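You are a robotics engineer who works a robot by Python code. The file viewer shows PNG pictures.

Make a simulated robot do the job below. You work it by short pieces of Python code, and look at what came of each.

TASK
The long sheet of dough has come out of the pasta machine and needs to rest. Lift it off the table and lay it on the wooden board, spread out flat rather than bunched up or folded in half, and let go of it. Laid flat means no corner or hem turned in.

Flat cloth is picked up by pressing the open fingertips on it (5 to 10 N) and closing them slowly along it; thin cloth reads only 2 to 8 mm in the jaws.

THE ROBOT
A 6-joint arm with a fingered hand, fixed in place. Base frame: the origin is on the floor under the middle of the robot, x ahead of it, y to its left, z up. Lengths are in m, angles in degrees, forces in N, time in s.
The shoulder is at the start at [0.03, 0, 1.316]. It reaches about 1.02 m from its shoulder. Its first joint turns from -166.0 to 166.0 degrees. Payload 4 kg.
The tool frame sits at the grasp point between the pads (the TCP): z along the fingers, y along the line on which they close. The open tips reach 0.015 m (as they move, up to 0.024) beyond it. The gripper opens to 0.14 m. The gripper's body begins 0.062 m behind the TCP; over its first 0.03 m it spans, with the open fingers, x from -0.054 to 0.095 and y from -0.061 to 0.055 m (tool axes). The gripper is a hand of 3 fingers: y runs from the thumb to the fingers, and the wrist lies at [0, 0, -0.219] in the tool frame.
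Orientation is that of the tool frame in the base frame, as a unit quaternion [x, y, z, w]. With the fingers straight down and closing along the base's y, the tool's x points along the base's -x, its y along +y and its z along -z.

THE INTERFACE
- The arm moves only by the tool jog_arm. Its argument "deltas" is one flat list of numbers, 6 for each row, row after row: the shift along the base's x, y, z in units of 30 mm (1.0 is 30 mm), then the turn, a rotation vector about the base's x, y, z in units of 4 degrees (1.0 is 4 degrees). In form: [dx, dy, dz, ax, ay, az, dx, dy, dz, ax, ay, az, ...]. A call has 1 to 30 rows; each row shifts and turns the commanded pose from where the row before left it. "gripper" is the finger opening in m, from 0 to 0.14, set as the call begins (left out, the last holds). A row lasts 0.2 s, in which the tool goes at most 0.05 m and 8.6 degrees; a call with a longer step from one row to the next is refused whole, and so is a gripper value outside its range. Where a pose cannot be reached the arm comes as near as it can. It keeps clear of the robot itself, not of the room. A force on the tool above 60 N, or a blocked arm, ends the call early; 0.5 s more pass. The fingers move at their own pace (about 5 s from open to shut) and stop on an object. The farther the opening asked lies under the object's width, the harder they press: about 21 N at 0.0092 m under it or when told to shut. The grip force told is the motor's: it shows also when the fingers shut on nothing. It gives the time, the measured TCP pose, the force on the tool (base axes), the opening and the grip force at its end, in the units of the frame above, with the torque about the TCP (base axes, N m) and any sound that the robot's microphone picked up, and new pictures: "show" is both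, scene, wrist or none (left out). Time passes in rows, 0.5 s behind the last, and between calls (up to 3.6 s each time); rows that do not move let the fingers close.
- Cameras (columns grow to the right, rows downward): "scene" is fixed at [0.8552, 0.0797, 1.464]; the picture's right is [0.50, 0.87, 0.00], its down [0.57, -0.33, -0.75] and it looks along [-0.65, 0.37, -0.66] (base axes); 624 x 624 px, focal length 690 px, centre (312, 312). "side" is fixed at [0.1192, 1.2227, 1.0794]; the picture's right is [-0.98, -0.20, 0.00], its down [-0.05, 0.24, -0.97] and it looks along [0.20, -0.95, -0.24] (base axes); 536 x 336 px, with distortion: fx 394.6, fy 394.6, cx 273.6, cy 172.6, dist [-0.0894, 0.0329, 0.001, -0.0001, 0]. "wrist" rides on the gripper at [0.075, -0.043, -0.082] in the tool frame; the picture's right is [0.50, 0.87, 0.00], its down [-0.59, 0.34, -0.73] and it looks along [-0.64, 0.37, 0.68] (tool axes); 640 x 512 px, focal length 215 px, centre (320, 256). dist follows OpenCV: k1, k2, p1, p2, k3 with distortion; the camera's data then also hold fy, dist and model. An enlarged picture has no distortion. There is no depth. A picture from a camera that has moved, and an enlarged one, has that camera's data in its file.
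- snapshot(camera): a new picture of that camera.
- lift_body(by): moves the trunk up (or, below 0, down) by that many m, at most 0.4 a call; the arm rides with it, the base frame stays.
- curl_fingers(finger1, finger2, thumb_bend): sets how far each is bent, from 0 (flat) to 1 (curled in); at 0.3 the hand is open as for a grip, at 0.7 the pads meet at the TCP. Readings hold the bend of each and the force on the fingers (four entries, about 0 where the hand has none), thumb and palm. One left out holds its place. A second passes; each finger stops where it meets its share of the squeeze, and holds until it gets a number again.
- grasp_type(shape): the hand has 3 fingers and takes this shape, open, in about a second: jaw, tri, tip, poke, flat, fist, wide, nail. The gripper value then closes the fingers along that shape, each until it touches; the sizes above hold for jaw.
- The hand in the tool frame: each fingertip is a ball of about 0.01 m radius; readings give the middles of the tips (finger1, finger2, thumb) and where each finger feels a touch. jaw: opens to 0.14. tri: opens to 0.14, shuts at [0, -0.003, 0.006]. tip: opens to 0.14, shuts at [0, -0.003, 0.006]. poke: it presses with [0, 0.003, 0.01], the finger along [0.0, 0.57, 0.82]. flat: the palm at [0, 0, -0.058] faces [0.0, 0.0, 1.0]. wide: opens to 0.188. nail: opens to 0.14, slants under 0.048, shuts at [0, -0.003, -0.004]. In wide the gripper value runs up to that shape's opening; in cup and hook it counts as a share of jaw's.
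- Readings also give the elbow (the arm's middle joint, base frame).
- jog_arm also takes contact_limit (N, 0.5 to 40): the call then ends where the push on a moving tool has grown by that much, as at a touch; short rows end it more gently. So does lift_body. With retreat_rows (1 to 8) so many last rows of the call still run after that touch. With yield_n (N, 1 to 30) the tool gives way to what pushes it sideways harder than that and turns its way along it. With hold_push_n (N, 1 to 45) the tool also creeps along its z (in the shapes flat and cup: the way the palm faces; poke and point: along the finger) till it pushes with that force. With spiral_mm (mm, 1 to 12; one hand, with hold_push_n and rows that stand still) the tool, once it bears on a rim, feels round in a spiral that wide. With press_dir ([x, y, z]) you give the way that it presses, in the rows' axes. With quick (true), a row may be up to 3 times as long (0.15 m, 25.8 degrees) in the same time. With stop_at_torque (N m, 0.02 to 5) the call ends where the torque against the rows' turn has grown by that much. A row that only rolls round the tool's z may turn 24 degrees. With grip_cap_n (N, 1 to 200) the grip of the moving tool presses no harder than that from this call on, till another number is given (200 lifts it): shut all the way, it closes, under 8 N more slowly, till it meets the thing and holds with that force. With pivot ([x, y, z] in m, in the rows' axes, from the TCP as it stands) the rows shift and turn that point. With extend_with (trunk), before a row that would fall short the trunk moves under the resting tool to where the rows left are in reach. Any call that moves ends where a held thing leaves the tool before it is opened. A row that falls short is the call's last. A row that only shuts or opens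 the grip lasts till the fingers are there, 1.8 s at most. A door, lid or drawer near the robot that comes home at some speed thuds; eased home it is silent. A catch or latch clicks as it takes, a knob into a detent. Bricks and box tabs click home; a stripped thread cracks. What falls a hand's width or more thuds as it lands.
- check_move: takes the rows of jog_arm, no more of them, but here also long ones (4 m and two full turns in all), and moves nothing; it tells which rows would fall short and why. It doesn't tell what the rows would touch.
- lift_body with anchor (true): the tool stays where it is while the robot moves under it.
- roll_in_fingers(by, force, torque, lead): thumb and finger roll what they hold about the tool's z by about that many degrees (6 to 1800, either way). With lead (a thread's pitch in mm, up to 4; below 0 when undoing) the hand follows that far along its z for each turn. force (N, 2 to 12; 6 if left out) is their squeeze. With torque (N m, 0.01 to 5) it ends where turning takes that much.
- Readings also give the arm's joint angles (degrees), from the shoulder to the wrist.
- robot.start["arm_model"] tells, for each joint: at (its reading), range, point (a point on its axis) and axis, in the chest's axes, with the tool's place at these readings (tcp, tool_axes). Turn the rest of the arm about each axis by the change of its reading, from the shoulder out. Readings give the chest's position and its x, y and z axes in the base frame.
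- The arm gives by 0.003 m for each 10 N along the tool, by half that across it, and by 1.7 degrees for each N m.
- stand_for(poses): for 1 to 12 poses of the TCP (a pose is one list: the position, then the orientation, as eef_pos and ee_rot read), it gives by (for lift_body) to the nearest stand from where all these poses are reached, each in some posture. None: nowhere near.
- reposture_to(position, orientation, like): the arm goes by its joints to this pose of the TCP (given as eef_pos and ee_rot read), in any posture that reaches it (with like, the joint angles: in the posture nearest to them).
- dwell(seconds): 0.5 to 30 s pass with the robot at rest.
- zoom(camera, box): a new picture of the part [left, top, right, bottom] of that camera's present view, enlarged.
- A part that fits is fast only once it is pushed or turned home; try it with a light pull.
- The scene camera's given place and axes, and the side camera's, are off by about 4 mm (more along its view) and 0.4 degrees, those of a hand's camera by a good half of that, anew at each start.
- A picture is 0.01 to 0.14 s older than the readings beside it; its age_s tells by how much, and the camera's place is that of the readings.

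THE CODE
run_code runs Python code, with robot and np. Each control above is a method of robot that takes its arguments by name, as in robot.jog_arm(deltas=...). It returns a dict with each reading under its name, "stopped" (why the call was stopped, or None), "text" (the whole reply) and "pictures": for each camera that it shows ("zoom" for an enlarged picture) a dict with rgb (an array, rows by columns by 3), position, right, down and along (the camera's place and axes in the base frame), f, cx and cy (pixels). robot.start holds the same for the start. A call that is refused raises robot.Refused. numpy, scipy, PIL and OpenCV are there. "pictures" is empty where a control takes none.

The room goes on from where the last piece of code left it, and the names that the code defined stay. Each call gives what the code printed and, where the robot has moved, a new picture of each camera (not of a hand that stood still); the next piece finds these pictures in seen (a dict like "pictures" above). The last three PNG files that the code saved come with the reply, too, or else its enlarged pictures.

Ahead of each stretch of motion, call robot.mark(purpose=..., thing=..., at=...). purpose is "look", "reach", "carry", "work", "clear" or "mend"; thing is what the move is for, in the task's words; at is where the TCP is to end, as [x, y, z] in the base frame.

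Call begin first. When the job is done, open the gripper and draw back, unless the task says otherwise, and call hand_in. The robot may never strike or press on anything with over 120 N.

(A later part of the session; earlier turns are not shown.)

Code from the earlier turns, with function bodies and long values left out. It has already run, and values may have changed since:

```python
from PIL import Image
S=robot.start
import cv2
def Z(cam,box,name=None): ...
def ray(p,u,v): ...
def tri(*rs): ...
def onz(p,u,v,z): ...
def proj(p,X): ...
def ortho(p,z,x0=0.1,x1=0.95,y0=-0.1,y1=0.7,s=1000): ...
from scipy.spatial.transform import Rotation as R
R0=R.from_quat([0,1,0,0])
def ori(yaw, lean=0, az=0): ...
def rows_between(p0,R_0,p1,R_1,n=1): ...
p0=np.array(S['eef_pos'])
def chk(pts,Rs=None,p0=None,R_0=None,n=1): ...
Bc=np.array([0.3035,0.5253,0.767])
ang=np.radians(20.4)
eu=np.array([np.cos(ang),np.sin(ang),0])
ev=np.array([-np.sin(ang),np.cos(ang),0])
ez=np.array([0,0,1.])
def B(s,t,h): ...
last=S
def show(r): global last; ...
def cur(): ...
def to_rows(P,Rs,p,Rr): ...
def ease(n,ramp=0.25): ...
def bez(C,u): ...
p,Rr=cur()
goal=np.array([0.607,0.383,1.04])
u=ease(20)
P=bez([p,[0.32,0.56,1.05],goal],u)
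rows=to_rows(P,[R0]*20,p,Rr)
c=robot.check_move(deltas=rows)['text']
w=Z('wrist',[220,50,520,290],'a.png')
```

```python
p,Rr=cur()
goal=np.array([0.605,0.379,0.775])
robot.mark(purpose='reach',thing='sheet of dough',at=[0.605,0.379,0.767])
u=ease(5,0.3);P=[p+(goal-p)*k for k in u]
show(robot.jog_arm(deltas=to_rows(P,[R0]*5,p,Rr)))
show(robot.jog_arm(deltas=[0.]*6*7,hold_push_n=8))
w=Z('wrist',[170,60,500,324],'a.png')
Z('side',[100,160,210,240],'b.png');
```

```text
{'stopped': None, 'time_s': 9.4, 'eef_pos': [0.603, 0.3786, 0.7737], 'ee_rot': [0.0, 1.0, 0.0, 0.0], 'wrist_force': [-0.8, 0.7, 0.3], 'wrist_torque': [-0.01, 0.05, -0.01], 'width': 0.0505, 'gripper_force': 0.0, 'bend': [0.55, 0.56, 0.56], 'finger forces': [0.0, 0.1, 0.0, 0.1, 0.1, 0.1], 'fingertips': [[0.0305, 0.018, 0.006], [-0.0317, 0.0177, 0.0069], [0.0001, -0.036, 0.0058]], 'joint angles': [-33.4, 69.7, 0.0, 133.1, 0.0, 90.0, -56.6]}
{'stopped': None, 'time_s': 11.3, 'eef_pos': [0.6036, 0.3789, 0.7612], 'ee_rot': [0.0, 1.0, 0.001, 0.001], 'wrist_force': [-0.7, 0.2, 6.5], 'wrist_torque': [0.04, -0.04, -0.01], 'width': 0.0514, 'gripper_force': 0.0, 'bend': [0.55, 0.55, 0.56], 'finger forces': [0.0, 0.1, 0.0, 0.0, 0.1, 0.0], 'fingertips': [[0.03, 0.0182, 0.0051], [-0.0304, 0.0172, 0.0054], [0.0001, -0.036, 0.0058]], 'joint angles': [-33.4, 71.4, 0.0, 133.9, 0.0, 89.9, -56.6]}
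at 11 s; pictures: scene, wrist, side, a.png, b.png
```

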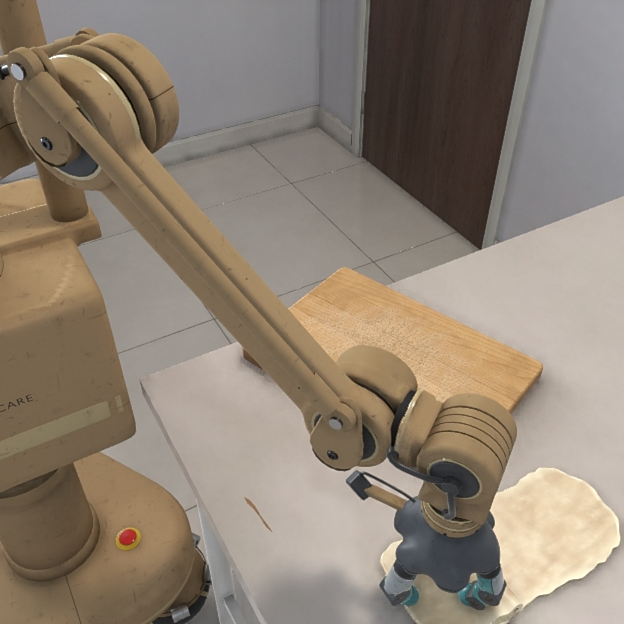

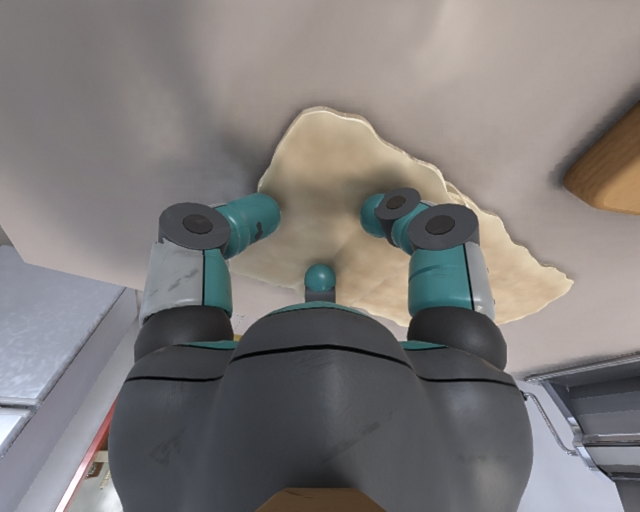

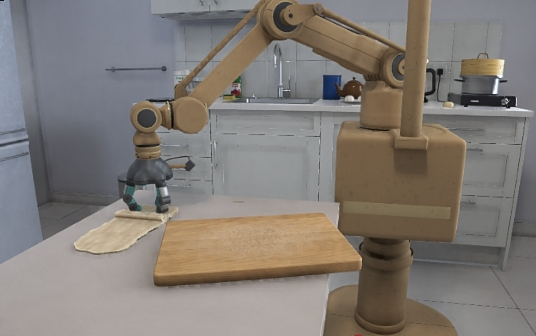

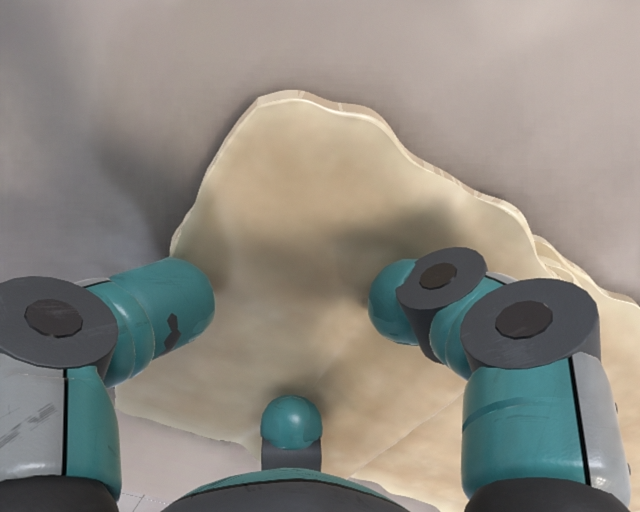

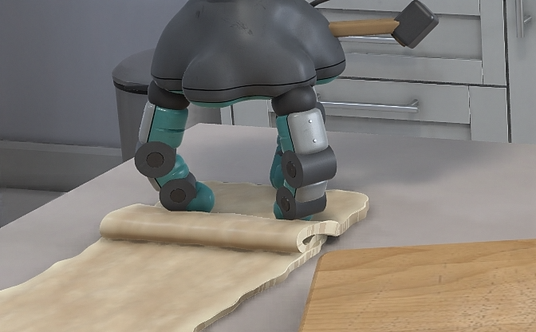

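```python
robot.mark(purpose='reach',thing='sheet of dough',at=[0.604,0.379,0.761])
show(robot.jog_arm(deltas=[0.]*6*5,hold_push_n=8,gripper=0.026,grip_cap_n=15))
w=Z('wrist',[170,60,500,324],'a.png')
Z('side',[100,160,210,240],'b.png');
```

```text
{'stopped': None, 'time_s': 13.4, 'eef_pos': [0.6027, 0.3801, 0.7571], 'ee_rot': [0.0, 1.0, 0.0, 0.0], 'wrist_force': [0.3, 0.6, 6.9], 'wrist_torque': [0.01, 0.0, 0.03], 'width': 0.027, 'gripper_force': 3.9, 'bend': [0.73, 0.72, 0.63], 'finger forces': [0.0, 0.0, 0.0, 0.0, 0.0, 0.0], 'fingertips': [[0.0154, 0.0095, 0.0015], [-0.0161, 0.0087, 0.0024], [0.0006, -0.0169, 0.0021]], 'joint angles': [-33.5, 71.9, 0.0, 134.1, 0.0, 90.0, -56.5]}
at 13 s; pictures: scene, wrist, side, a.png, b.png
```

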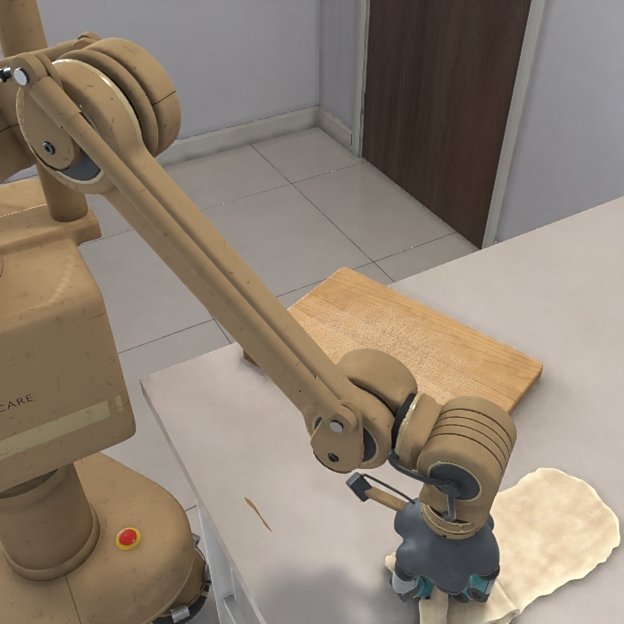

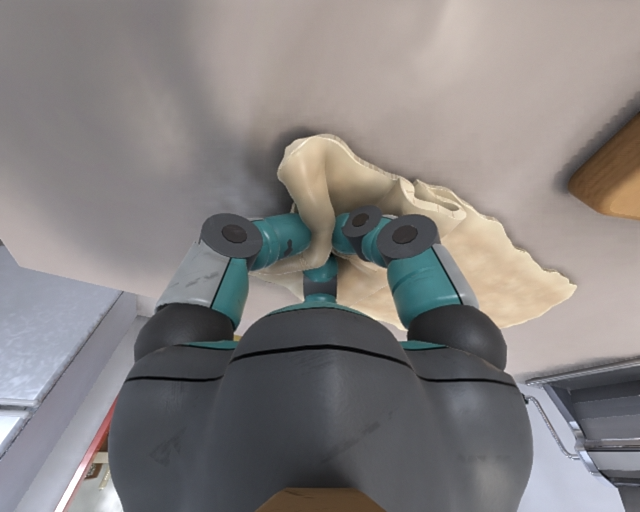

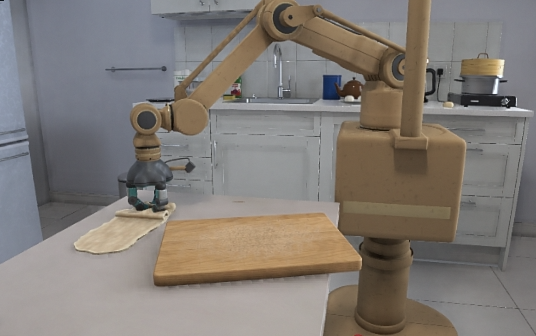

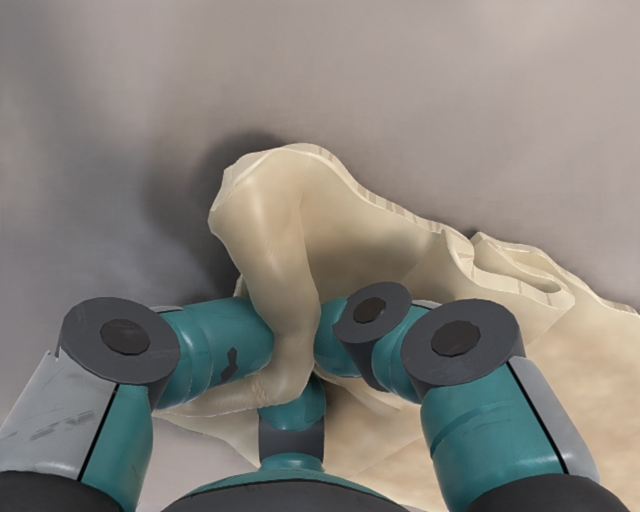

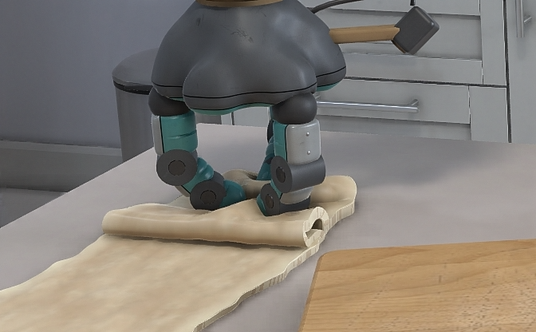

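```python
show(robot.jog_arm(deltas=[0.]*6*5,hold_push_n=6,gripper=0.0))
w=Z('wrist',[170,60,500,324],'a.png')
Z('side',[100,160,210,240],'b.png');
```

```text
{'stopped': None, 'time_s': 14.6, 'eef_pos': [0.6027, 0.38, 0.7569], 'ee_rot': [0.0, 1.0, -0.001, 0.0], 'wrist_force': [-0.1, -1.3, 5.4], 'wrist_torque': [-0.02, -0.01, 0.04], 'width': 0.0257, 'gripper_force': 15.2, 'bend': [0.73, 0.73, 0.63], 'finger forces': [0.0, 0.0, 0.0, 0.0, 0.1, 0.1], 'fingertips': [[0.0144, 0.0076, 0.0008], [-0.015, 0.0097, 0.0011], [-0.0002, -0.0156, 0.0018]], 'joint angles': [-33.5, 71.9, 0.0, 134.1, 0.0, 90.1, -56.6]}
at 15 s; pictures: scene, wrist, side, a.png, b.png
```

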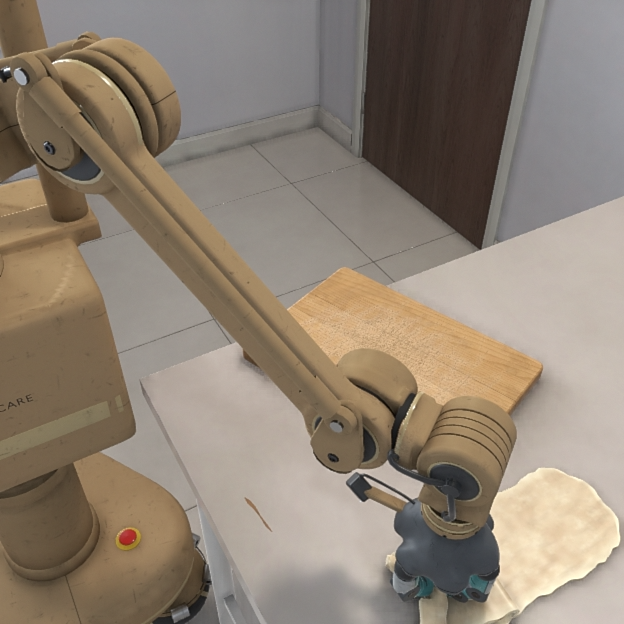

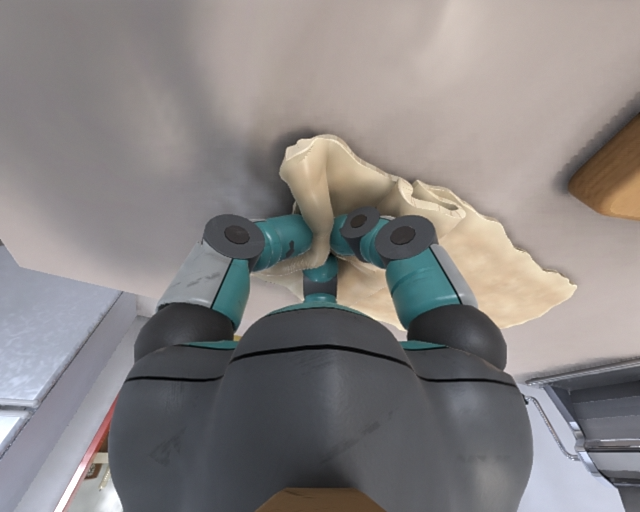

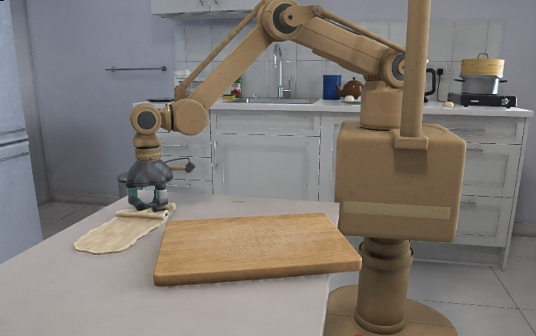

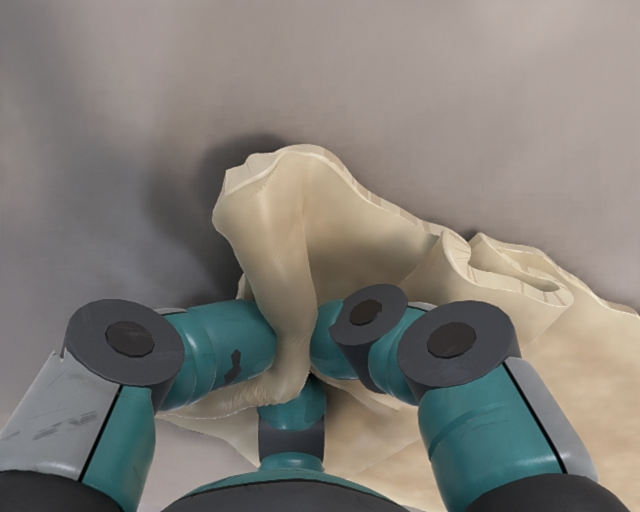

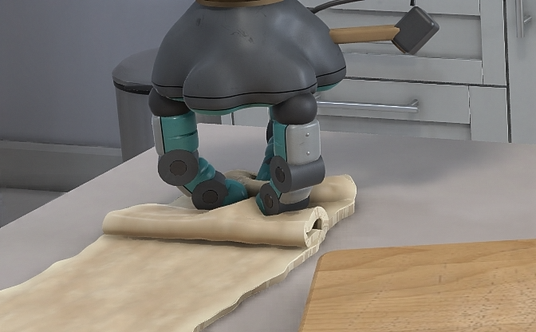

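```python
p,Rr=cur()
robot.mark(purpose='carry',thing='sheet of dough',at=[float(x) for x in B(-0.135,0,0.02)])
goal=np.array([0.597,0.41,0.92])
n=12;u=ease(n,0.3);P=bez([p,p+[0,0,0.08],goal],u)
show(robot.jog_arm(deltas=to_rows(P,[Rr]*n,p,Rr)))
w=Z('wrist',[170,60,500,324],'a.png')
Z('side',[40,100,260,270],'b.png');
```

```text
{'stopped': None, 'time_s': 17.5, 'eef_pos': [0.5994, 0.4089, 0.9173], 'ee_rot': [0.0, 1.0, -0.001, 0.0], 'wrist_force': [-0.3, 0.9, -1.7], 'wrist_torque': [0.01, 0.01, 0.02], 'width': 0.0253, 'gripper_force': 14.9, 'bend': [0.73, 0.73, 0.63], 'finger forces': [0.0, 0.0, 0.1, 0.1, 0.0, 0.1], 'fingertips': [[0.0144, 0.0076, 0.0008], [-0.0134, 0.0086, 0.0005], [-0.0002, -0.0156, 0.0018]], 'joint angles': [-35.7, 56.8, 0.0, 118.4, 0.0, 90.0, -54.3]}
at 18 s; pictures: scene, wrist, side, a.png, b.png
```

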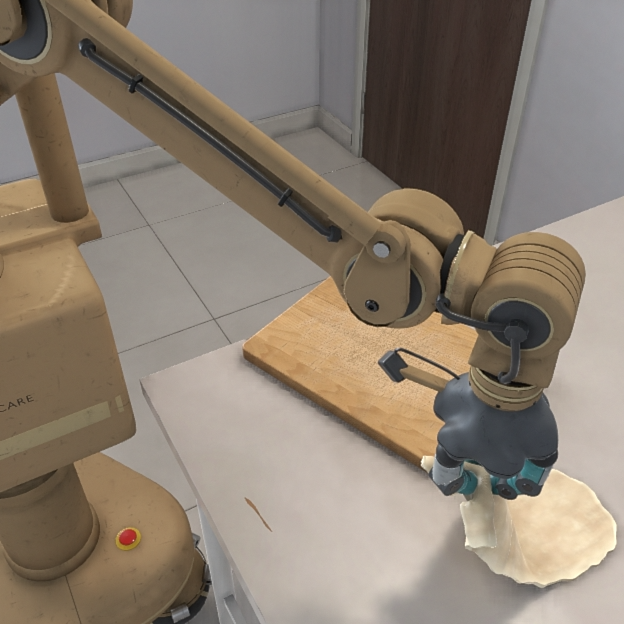

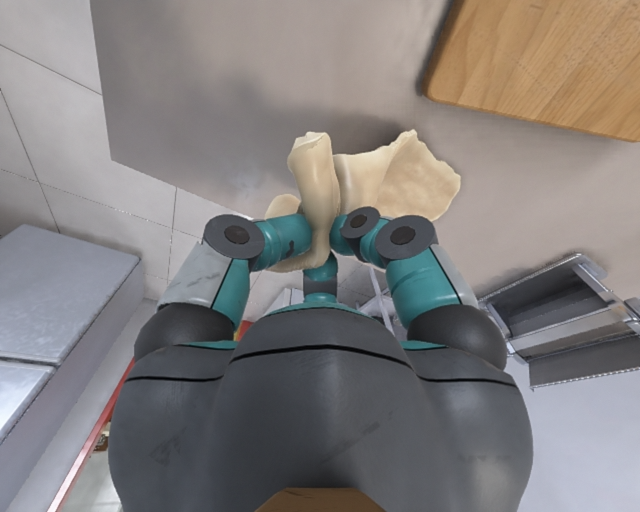

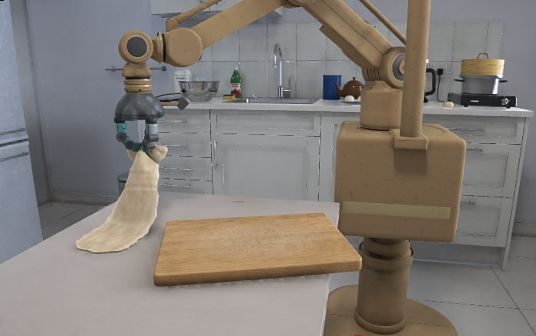

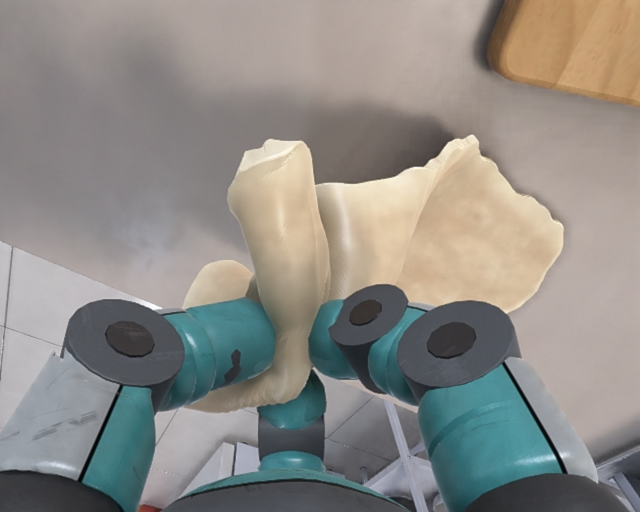

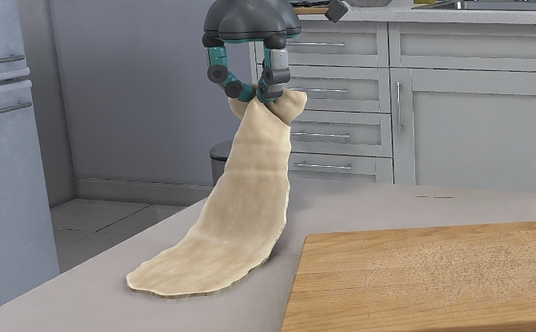

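```python
p,Rr=cur()
goal=B(0.16,0,0.355)
n=28;u=ease(n,0.25);P=bez([p,[0.60,0.47,1.06],[0.60,0.47,1.15],goal],u)
k=np.clip((u-0.40)/0.60,0,1); k=0.5*k+0.5*(3*k**2-2*k**3)
Rs=[ori(-69.6*x) for x in k]
print(np.c_[P,-69.6*k])
rows=to_rows(P,Rs,p,Rr)
c=robot.check_move(deltas=rows)['text'];print(c)
if c.startswith('every row'):
    show(robot.jog_arm(deltas=rows))
    w=Z('wrist',[170,60,500,324],'a.png')
    sd=Z('side',[20,20,420,300],'b.png')
    sc=Z('scene',[360,200,624,464],'c.png')
```

```text
[[  0.5994   0.4094   0.9184  -0.    ]
 [  0.5994   0.4108   0.9218  -0.    ]
 [  0.5994   0.4132   0.9275  -0.    ]
 [  0.5995   0.4165   0.9354  -0.    ]
 [  0.5995   0.4206   0.9457  -0.    ]
 [  0.5994   0.4255   0.9583  -0.    ]
 [  0.5992   0.4311   0.9732  -0.    ]
 [  0.5988   0.4371   0.9893  -0.    ]
 [  0.598    0.443    1.0054  -0.    ]
 [  0.5967   0.4489   1.0215  -0.    ]
 [  0.5948   0.455    1.0374  -0.    ]
 [  0.5919   0.4613   1.0531  -0.2827]
 [  0.5878   0.4682   1.0683  -3.7875]
 [  0.5821   0.4757   1.0827  -8.3778]
 [  0.5745   0.484    1.0956 -13.8449]
 [  0.5649   0.4932   1.1065 -19.98  ]
 [  0.5537   0.5031   1.1149 -26.5744]
 [  0.5413   0.5134   1.1208 -33.4193]
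 [  0.5282   0.5239   1.1245 -40.306 ]
 [  0.5147   0.5344   1.1265 -47.0257]
 [  0.5011   0.5448   1.1271 -53.3695]
 [  0.4884   0.5545   1.1267 -58.7414]
 [  0.4777   0.5627   1.1257 -62.7692]
 [  0.469    0.5693   1.1246 -65.6366]
 [  0.4622   0.5745   1.1236 -67.562 ]
 [  0.4573   0.5781   1.1227 -68.758 ]
 [  0.4544   0.5803   1.1222 -69.3994]
 [  0.4535   0.5811   1.122  -69.6   ]]
every row is in reach
fingertips at the last pose, as now bent (base frame): [[0.454, 0.597, 1.122], [0.464, 0.57, 1.122], [0.437, 0.575, 1.121]]
{'stopped': None, 'time_s': 24.6, 'eef_pos': [0.4519, 0.5787, 1.1246], 'ee_rot': [0.571, 0.821, 0.003, 0.001], 'wrist_force': [0.5, 0.1, -1.7], 'wrist_torque': [0.02, 0.02, 0.1], 'width': 0.0219, 'gripper_force': 14.4, 'bend': [0.74, 0.74, 0.64], 'finger forces': [0.0, 0.1, 0.1, 0.1, 0.0, 0.0], 'fingertips': [[0.0126, 0.0077, 0.0012], [-0.0131, 0.0066, 0.0014], [-0.0005, -0.0156, 0.003]], 'joint angles': [-54.0, 49.9, 0.0, 87.9, -0.2, 89.6, 33.7]}
at 27 s; pictures: scene, wrist, side, a.png, b.png, c.png
```

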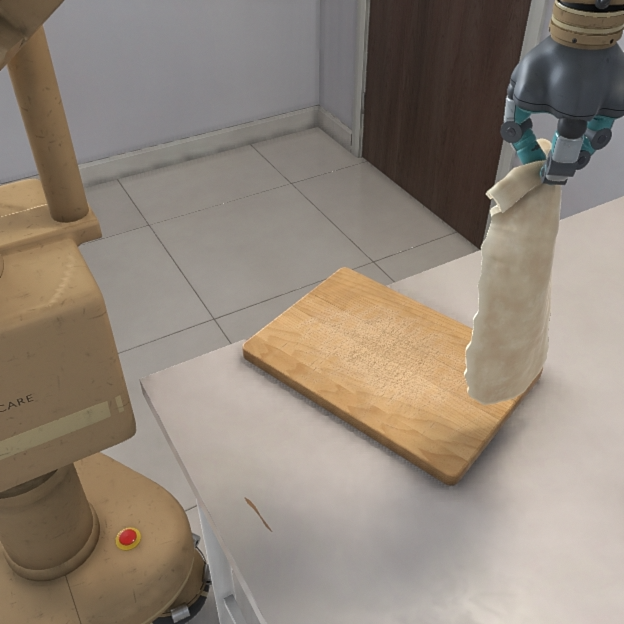

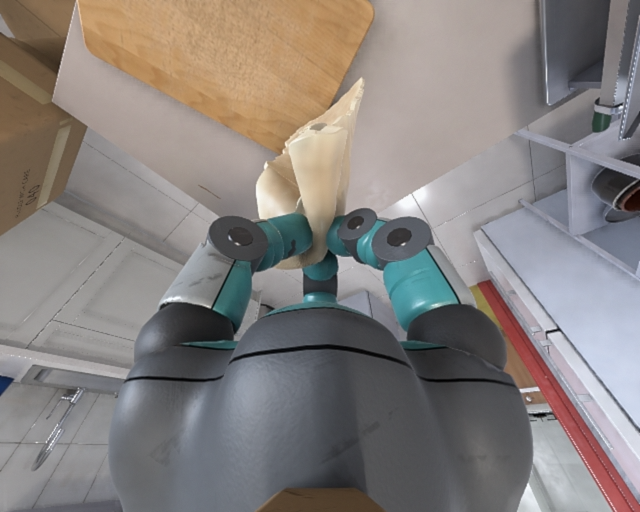

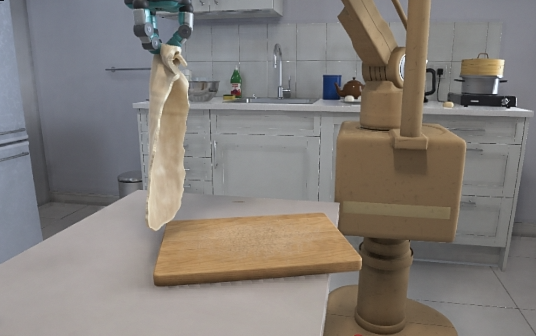

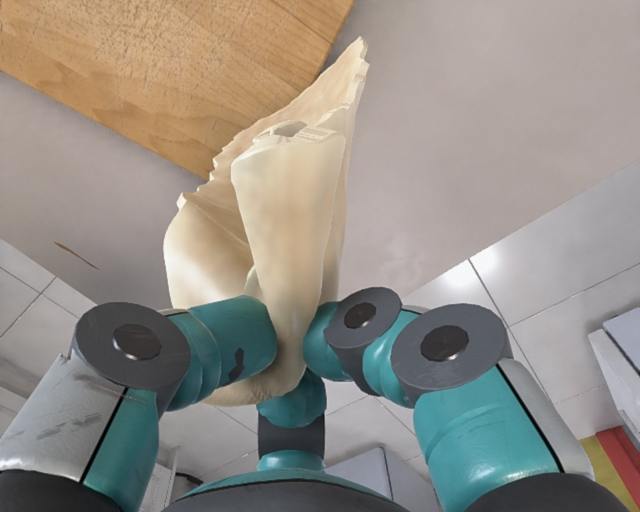

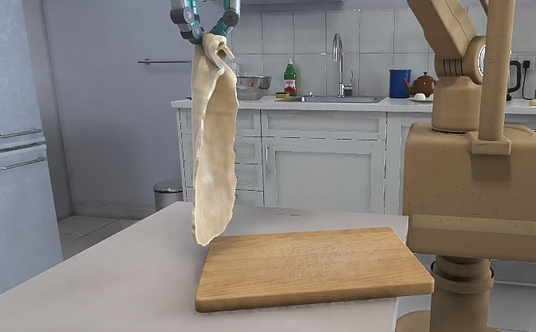

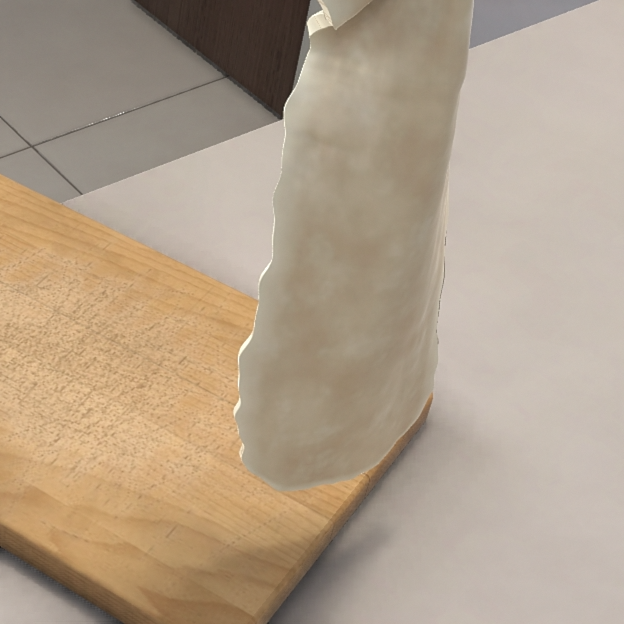

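```python
sd=Z('side',[100,160,230,242],'a.png')
sd2=Z('side',[90,15,250,115],'b.png')
sc2=Z('scene',[460,110,600,250],'c.png')
sc=Z('scene',[360,200,624,464])
def toB(X): d=np.array(X)-Bc; return np.array([d@eu,d@ev,d[2]])
```

```text
at 34 s; pictures: a.png, b.png, c.png
```

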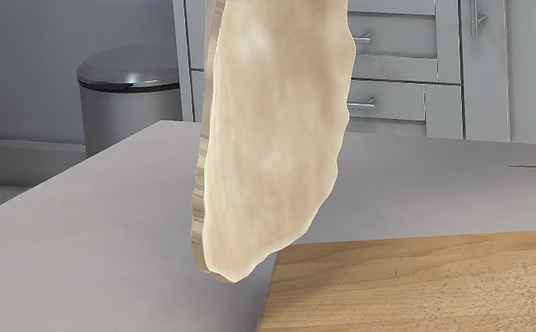

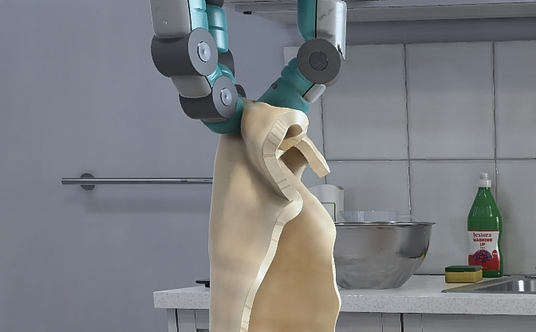

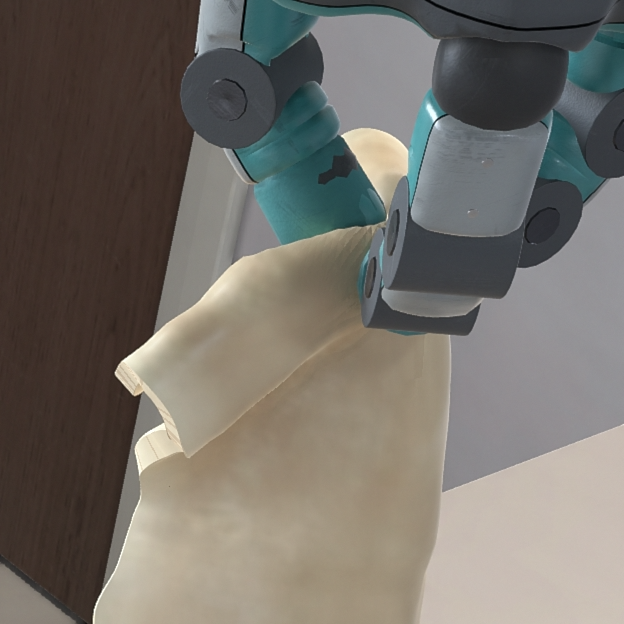

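```python
def dens(pl,n=30):
    pl=np.array(pl,float);return np.concatenate([np.linspace(pl[i],pl[i+1],n,endpoint=False) for i in range(len(pl)-1)])
far=dens([(348,0),(356,45),(348,100),(350,115),(337,160),(338,178),(322,205),(305,235),(270,255),(248,275),(233,282)])
near=dens([(233,282),(212,272),(200,266),(197,235),(200,180),(207,110),(212,50),(220,0)])
for uv,c in [((287,105),far),((275,195),far),((261,280),far),((240,350),far),((235,410),far),((241,455),far),((285,490),far),((335,483),far),((375,468),np.r_[far,near]),((410,428),near),((435,390),near),((439,320),near),((445,240),near)]:
    res=[tri(ray(sc,*uv),ray(sd,*q)) for q in c];i=int(np.argmin([r[1][0] for r in res]))
    print(uv,c[i].round(),toB(res[i][0]),res[i][1])
print('tcp',toB(last['eef_pos']))
```

```text
(287, 105) [348.   0.] [0.0975 0.0677 0.185 ] [0.0237, 0.0237]
(275, 195) [348.   0.] [0.1113 0.0179 0.1702] [0.0129, 0.0129]
(261, 280) [348.   0.] [ 0.1233 -0.0282  0.1574] [0.004, 0.004]
(240, 350) [353.  28.] [ 0.1275 -0.0562  0.1358] [0.0, 0.0]
(235, 410) [348. 100.] [ 0.1322 -0.0586  0.0983] [0.0, 0.0]
(241, 455) [337. 162.] [ 0.1391 -0.0557  0.067 ] [0.0, 0.0]
(285, 490) [297. 240.] [ 0.1586 -0.0342  0.0349] [0.0001, 0.0001]
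(335, 483) [257. 267.] [ 0.1754 -0.0095  0.0312] [0.0001, 0.0001]
(375, 468) [223. 277.] [0.1879 0.0106 0.0348] [0.0001, 0.0001]
(410, 428) [201. 266.] [0.1931 0.0346 0.05  ] [0.0, 0.0]
(435, 390) [200. 266.] [0.191  0.0596 0.0594] [0.0022, 0.0022]
(439, 320) [221. 276.] [0.1737 0.1005 0.0705] [0.0, 0.0]
(445, 240) [214.  40.] [0.1762 0.0575 0.1589] [0.0001, 0.0001]
tcp [ 0.1577 -0.0017  0.3576]
at 34 s; pictures: none, as the robot has not moved
```

```python
from scipy.interpolate import PchipInterpolator
def spline(W,n,ramp=0.2):
    W=np.array(W,float);L=np.r_[0,np.cumsum(np.linalg.norm(np.diff(W[:,:3],axis=0),axis=1))]
    return PchipInterpolator(L/L[-1],W)(ease(n,ramp))
p,Rr=cur();b=toB(p)
W=[[b[0],b[1],b[2],0],[0.164,-0.002,0.336,9],[0.158,-0.002,0.317,13],[0.134,-0.002,0.300,13],[0.094,-0.001,0.27,11],[0.034,0,0.22,7],[-0.021,0,0.17,3]]
Q=spline(W,28,0.3)
P=[B(*q[:3]) for q in Q];Rs=[ori(-69.6+q[3]) for q in Q]
rows=to_rows(P,Rs,p,Rr)
show(robot.jog_arm(deltas=rows))
w=Z('wrist',[170,60,500,324],'a.png')
sd=Z('side',[110,110,400,300],'b.png')
sc=Z('scene',[230,200,570,540],'c.png')
```

```text
{'stopped': None, 'time_s': 44.4, 'eef_pos': [0.2838, 0.52, 0.9359], 'ee_rot': [0.549, 0.836, -0.004, 0.001], 'wrist_force': [0.4, 0.4, -1.3], 'wrist_torque': [0.0, 0.01, 0.04], 'width': 0.0218, 'gripper_force': 14.8, 'bend': [0.74, 0.74, 0.64], 'finger forces': [0.0, 0.1, 0.0, 0.1, 0.1, 0.1], 'fingertips': [[0.0117, 0.007, 0.0011], [-0.0131, 0.0066, 0.0014], [-0.0005, -0.0156, 0.003]], 'joint angles': [-64.0, 39.0, 0.0, 131.8, 0.0, 90.4, 40.6]}
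at 44 s; pictures: scene, wrist, side, a.png, b.png, c.png
```

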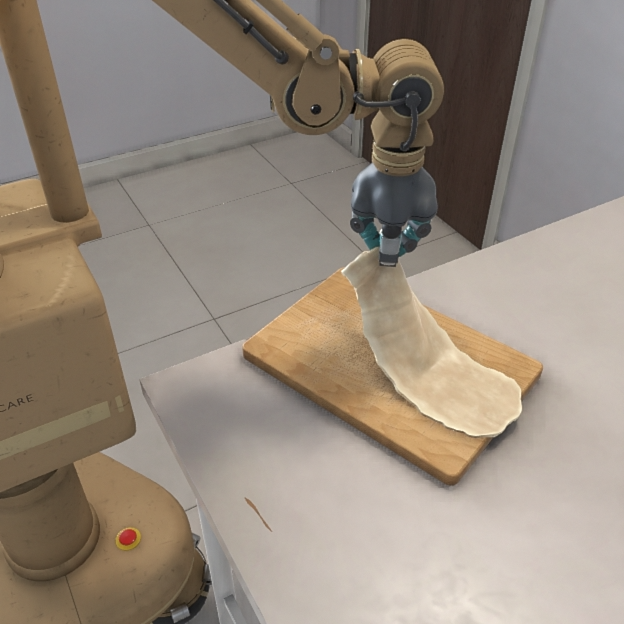

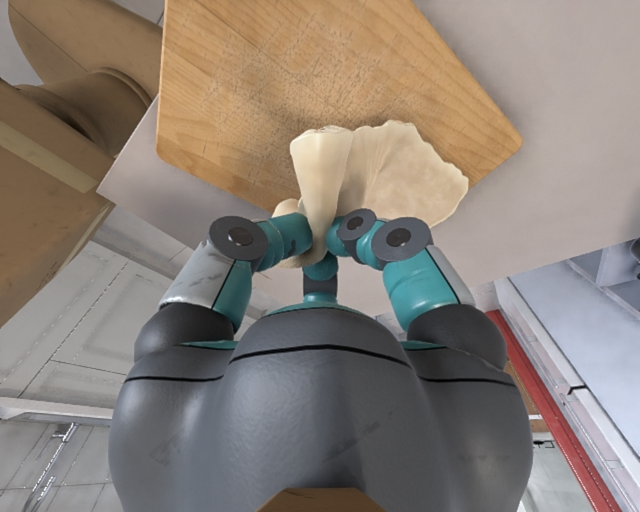

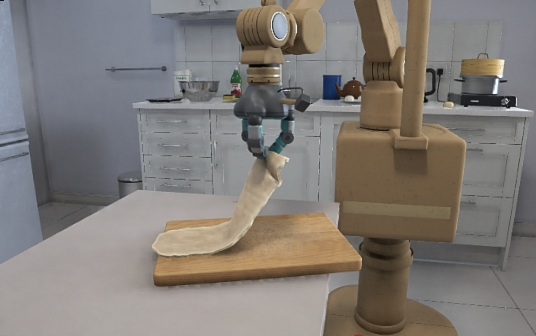

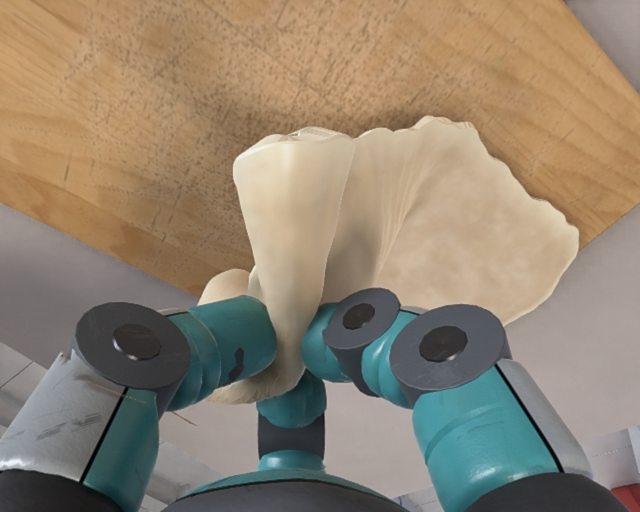

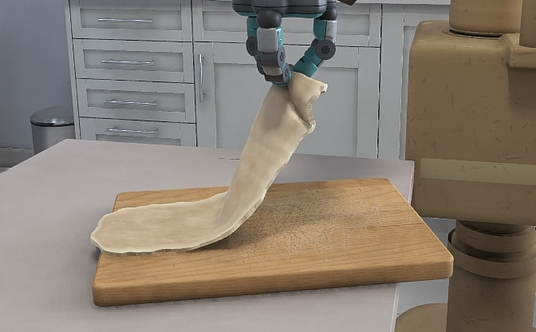

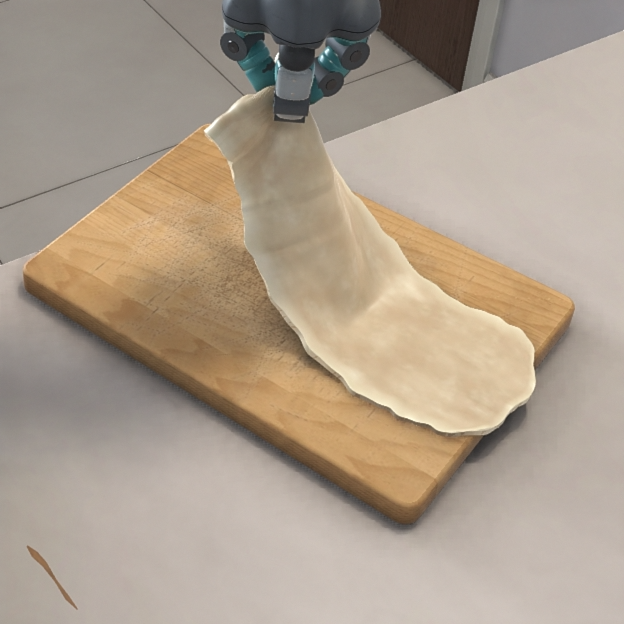

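```python
def orthoB(p,h,s0=-0.23,s1=0.23,t0=-0.15,t1=0.15,s=2200):
    ss=np.arange(s0,s1,1/s);ts=np.arange(t1,t0,-1/s)
    X,Y=np.meshgrid(ss,ts);Pw=Bc+X.reshape(-1,1)*eu+Y.reshape(-1,1)*ev+h*ez
    uv=proj(p,Pw).astype(np.float32)
    im=np.ascontiguousarray(cv2.remap(p['rgb'],uv[:,0].reshape(X.shape),uv[:,1].reshape(X.shape),cv2.INTER_LINEAR))
    for x in np.arange(np.ceil(s0*20)/20,s1,0.05):
        u=int(round((x-s0)*s));cv2.line(im,(u,0),(u,im.shape[0]),(0,90,255),1);cv2.putText(im,'%.2f'%x,(u+2,12),0,0.4,(255,0,0),1)
    for y in np.arange(np.ceil(t0*20)/20,t1,0.05):
        v=int(round((t1-y)*s));cv2.line(im,(0,v),(im.shape[1],v),(0,90,255),1);cv2.putText(im,'%.2f'%y,(2,v-2),0,0.4,(255,0,0),1)
    return im
Image.fromarray(orthoB(sc,0.003)).save('a.png')
sd2=Z('side',[220,130,330,200],'b.png')
sc2=Z('scene',[325,220,425,320],'c.png')
```

```text
at 44 s; pictures: a.png, b.png, c.png
```

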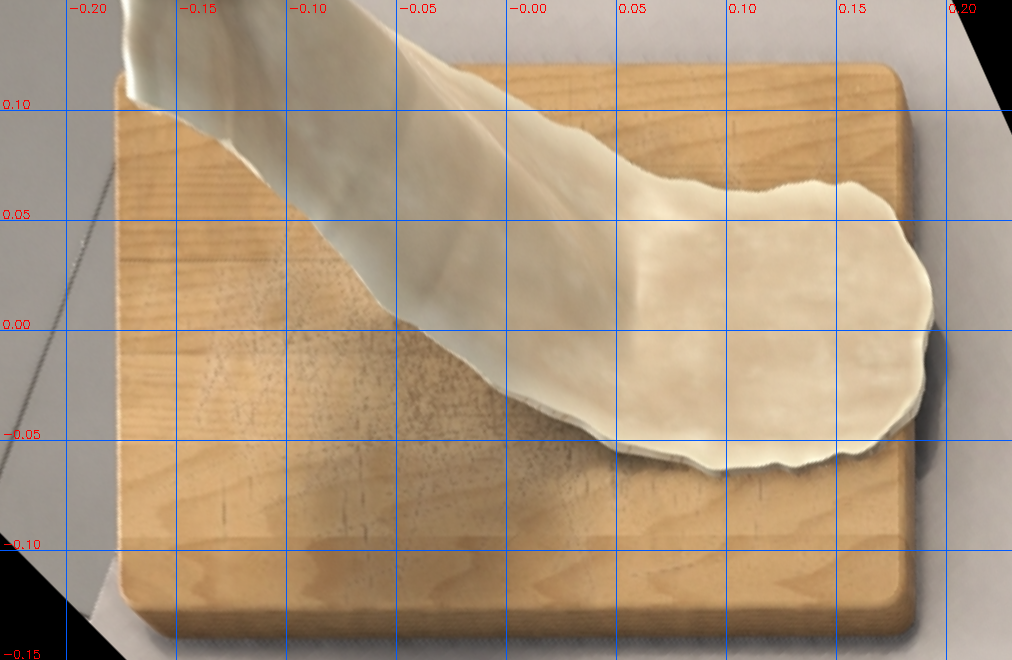

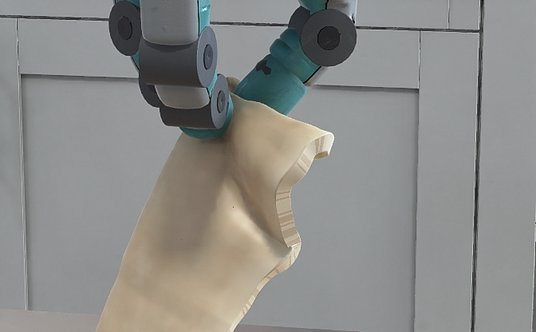

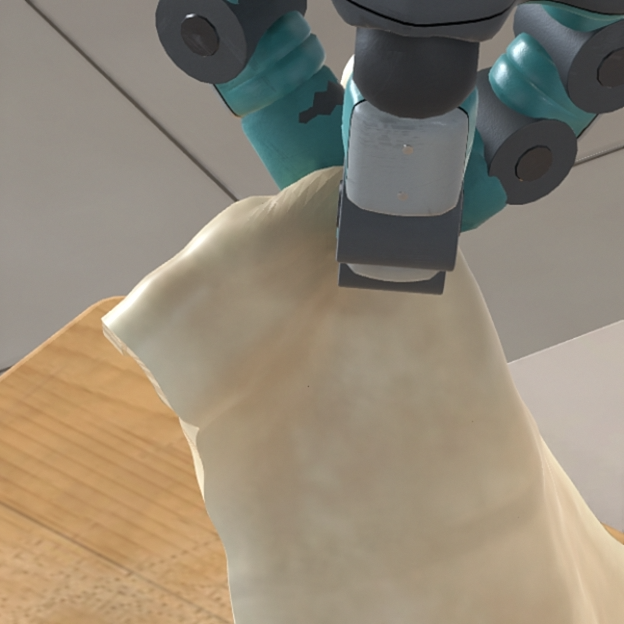

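```python
p,Rr=cur();b=toB(p);print(b)
W=[[b[0],b[1],b[2],3,0],[-0.072,0,0.122,1,7],[-0.114,0,0.07,0,14]]
Q=spline(W,14,0.3)
P=[B(*q[:3]) for q in Q];Rs=[ori(-69.6+q[3],q[4],200.4) for q in Q]
rows=to_rows(P,Rs,p,Rr)
c=robot.check_move(deltas=rows+rows_between(P[-1],Rs[-1],B(-0.155,0,0.012),Rs[-1],2))['text'];print(c)
if c.startswith('every row'):
    show(robot.jog_arm(deltas=rows))
    w=Z('wrist',[170,60,500,324],'a.png')
    sd=Z('side',[240,170,380,280],'b.png')
    sc=Z('scene',[230,200,570,540])
    Image.fromarray(orthoB(sc,0.003)).save('c.png')
    print(toB(last['eef_pos']))
```

```text
[-0.0203  0.0019  0.1689]
every row is in reach
fingertips at the last pose, as now bent (base frame): [[0.16, 0.485, 0.776], [0.169, 0.461, 0.776], [0.143, 0.466, 0.779]]
{'stopped': None, 'time_s': 47.6, 'eef_pos': [0.1968, 0.4862, 0.8364], 'ee_rot': [0.566, 0.816, -0.097, -0.071], 'wrist_force': [0.0, 0.5, -1.3], 'wrist_torque': [0.01, -0.04, 0.0], 'width': 0.0201, 'gripper_force': 15.0, 'bend': [0.74, 0.74, 0.65], 'finger forces': [0.0, 0.1, 0.1, 0.0, 0.0, 0.0], 'fingertips': [[0.0117, 0.007, 0.0011], [-0.0122, 0.0064, 0.0013], [0.0007, -0.016, 0.0042]], 'joint angles': [-66.8, 48.7, 0.0, 148.9, 10.2, 99.2, 47.0]}
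[-0.1136  0.0005  0.0694]
at 48 s; pictures: scene, wrist, side, a.png, b.png, c.png
```

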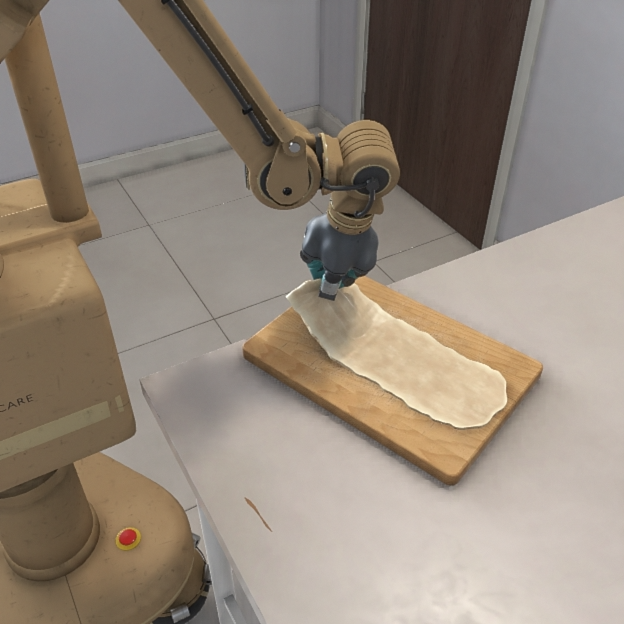

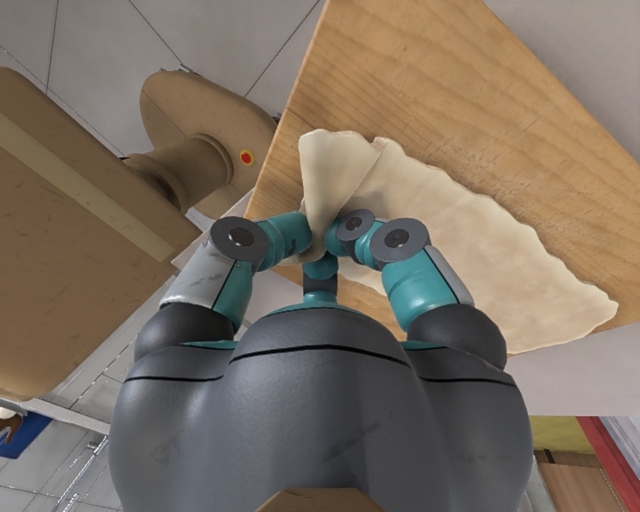

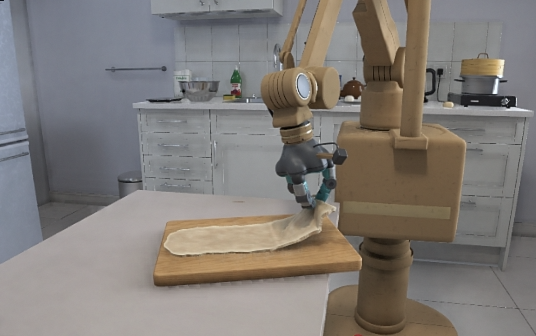

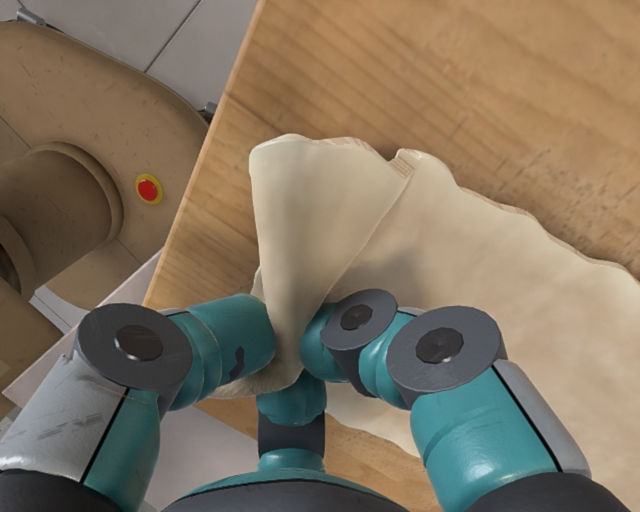

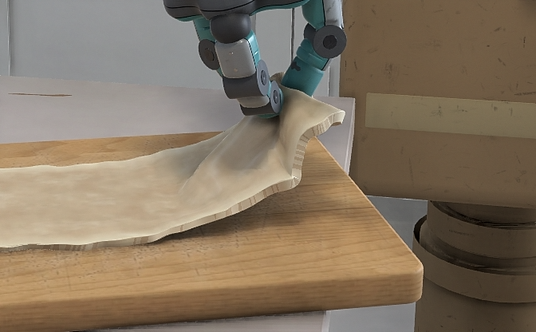

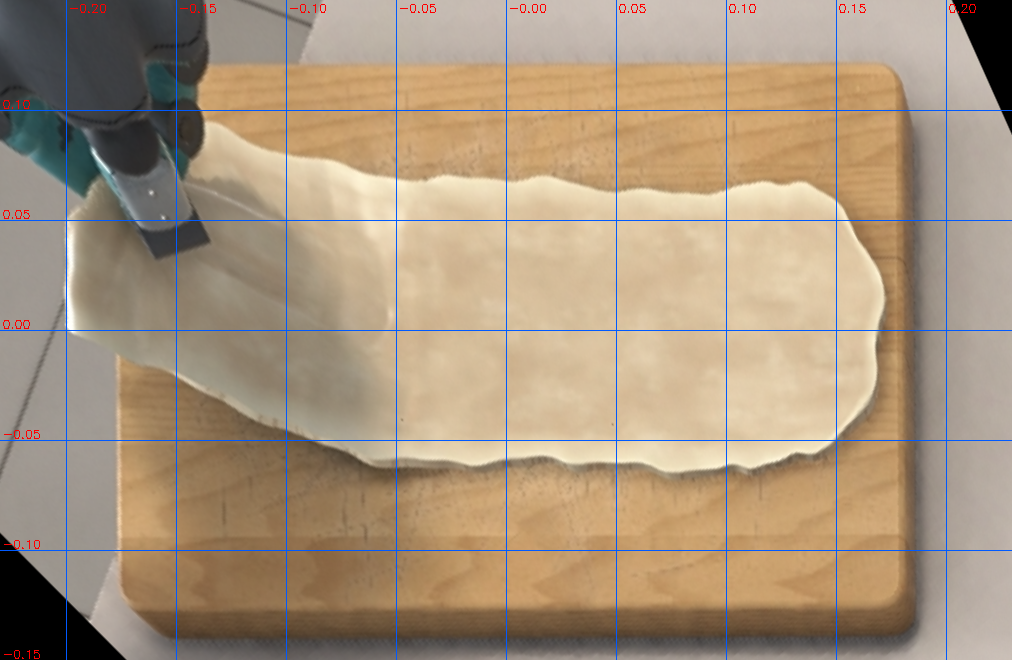

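```python
for n,a,b_ in [('bump',(412,151),(297,178)),('corner',(285,136),(343,111)),('bump2',(530,215),(240,202))]:
    X,e=tri(ray(w,*a),ray(sd,*b_));print(n,toB(X),e)
sd2=Z('side',[285,190,349,240],'a.png')
sc2=Z('scene',[270,255,390,375],'b.png')
w2=Z('wrist',[250,110,400,280],'c.png')
print(toB(onz(sd,150,238,0.771)))
```

```text
bump [-0.1186  0.0567  0.034 ] [0.0007, 0.0007]
corner [-0.1466  0.0521  0.0746] [0.0021, 0.0021]
bump2 [-0.0798  0.0619  0.0239] [0.0027, 0.0027]
[-0.0259  0.0651  0.004 ]
at 48 s; pictures: a.png, b.png, c.png
```

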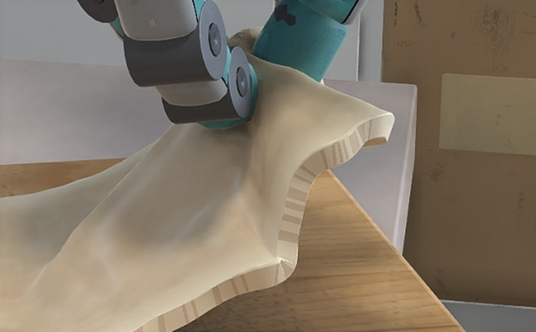

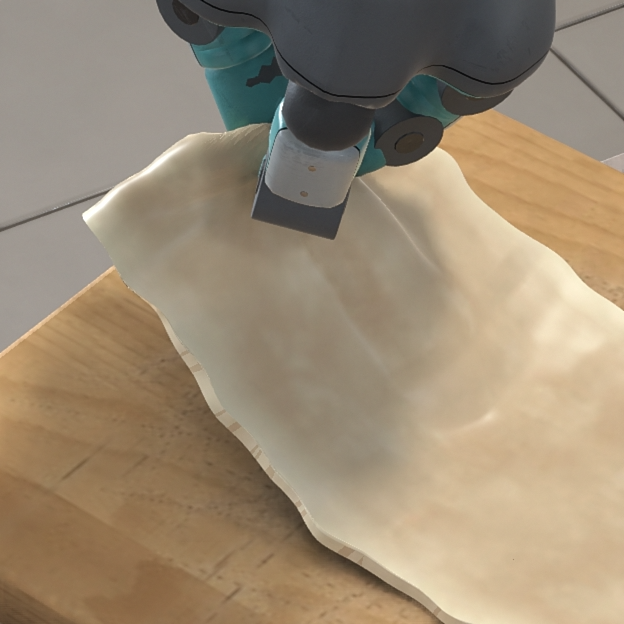

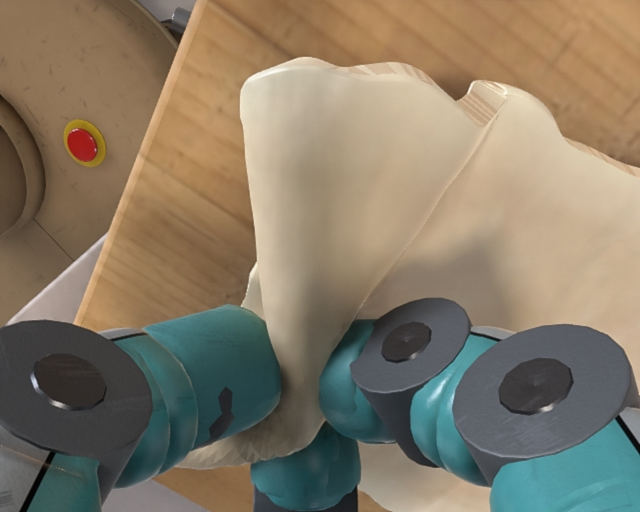

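```python
p,Rr=cur();b=toB(p)
robot.mark(purpose='carry',thing='sheet of dough',at=[float(x) for x in B(-0.129,0,0.02)])
W=[[b[0],b[1],b[2],0,14],[-0.124,0,0.045,0,12],[-0.129,0,0.020,0,9]]
Q=spline(W,7,0.3)
P=[B(*q[:3]) for q in Q];Rs=[ori(-69.6+q[3],q[4],200.4) for q in Q]
show(robot.jog_arm(deltas=to_rows(P,Rs,p,Rr)))
w=Z('wrist',[170,60,500,324],'a.png')
sd=Z('side',[260,195,370,280],'b.png')
sc=Z('scene',[230,200,570,540])
Image.fromarray(orthoB(sc,0.003)).save('c.png')
print(toB(last['eef_pos']))
```

```text
{'stopped': None, 'time_s': 49.6, 'eef_pos': [0.1824, 0.4796, 0.7872], 'ee_rot': [0.569, 0.818, -0.068, -0.044], 'wrist_force': [-0.5, 0.1, 1.0], 'wrist_torque': [0.04, -0.02, 0.02], 'width': 0.0201, 'gripper_force': 15.5, 'bend': [0.74, 0.74, 0.65], 'finger forces': [0.1, 0.0, 0.0, 0.1, 0.0, 0.1], 'fingertips': [[0.0117, 0.007, 0.0011], [-0.0122, 0.0064, 0.0013], [0.0007, -0.016, 0.0042]], 'joint angles': [-69.3, 53.8, 0.0, 156.7, 7.0, 96.4, 49.3]}
[-0.1294 -0.0006  0.0202]
at 50 s; pictures: scene, wrist, side, a.png, b.png, c.png
```

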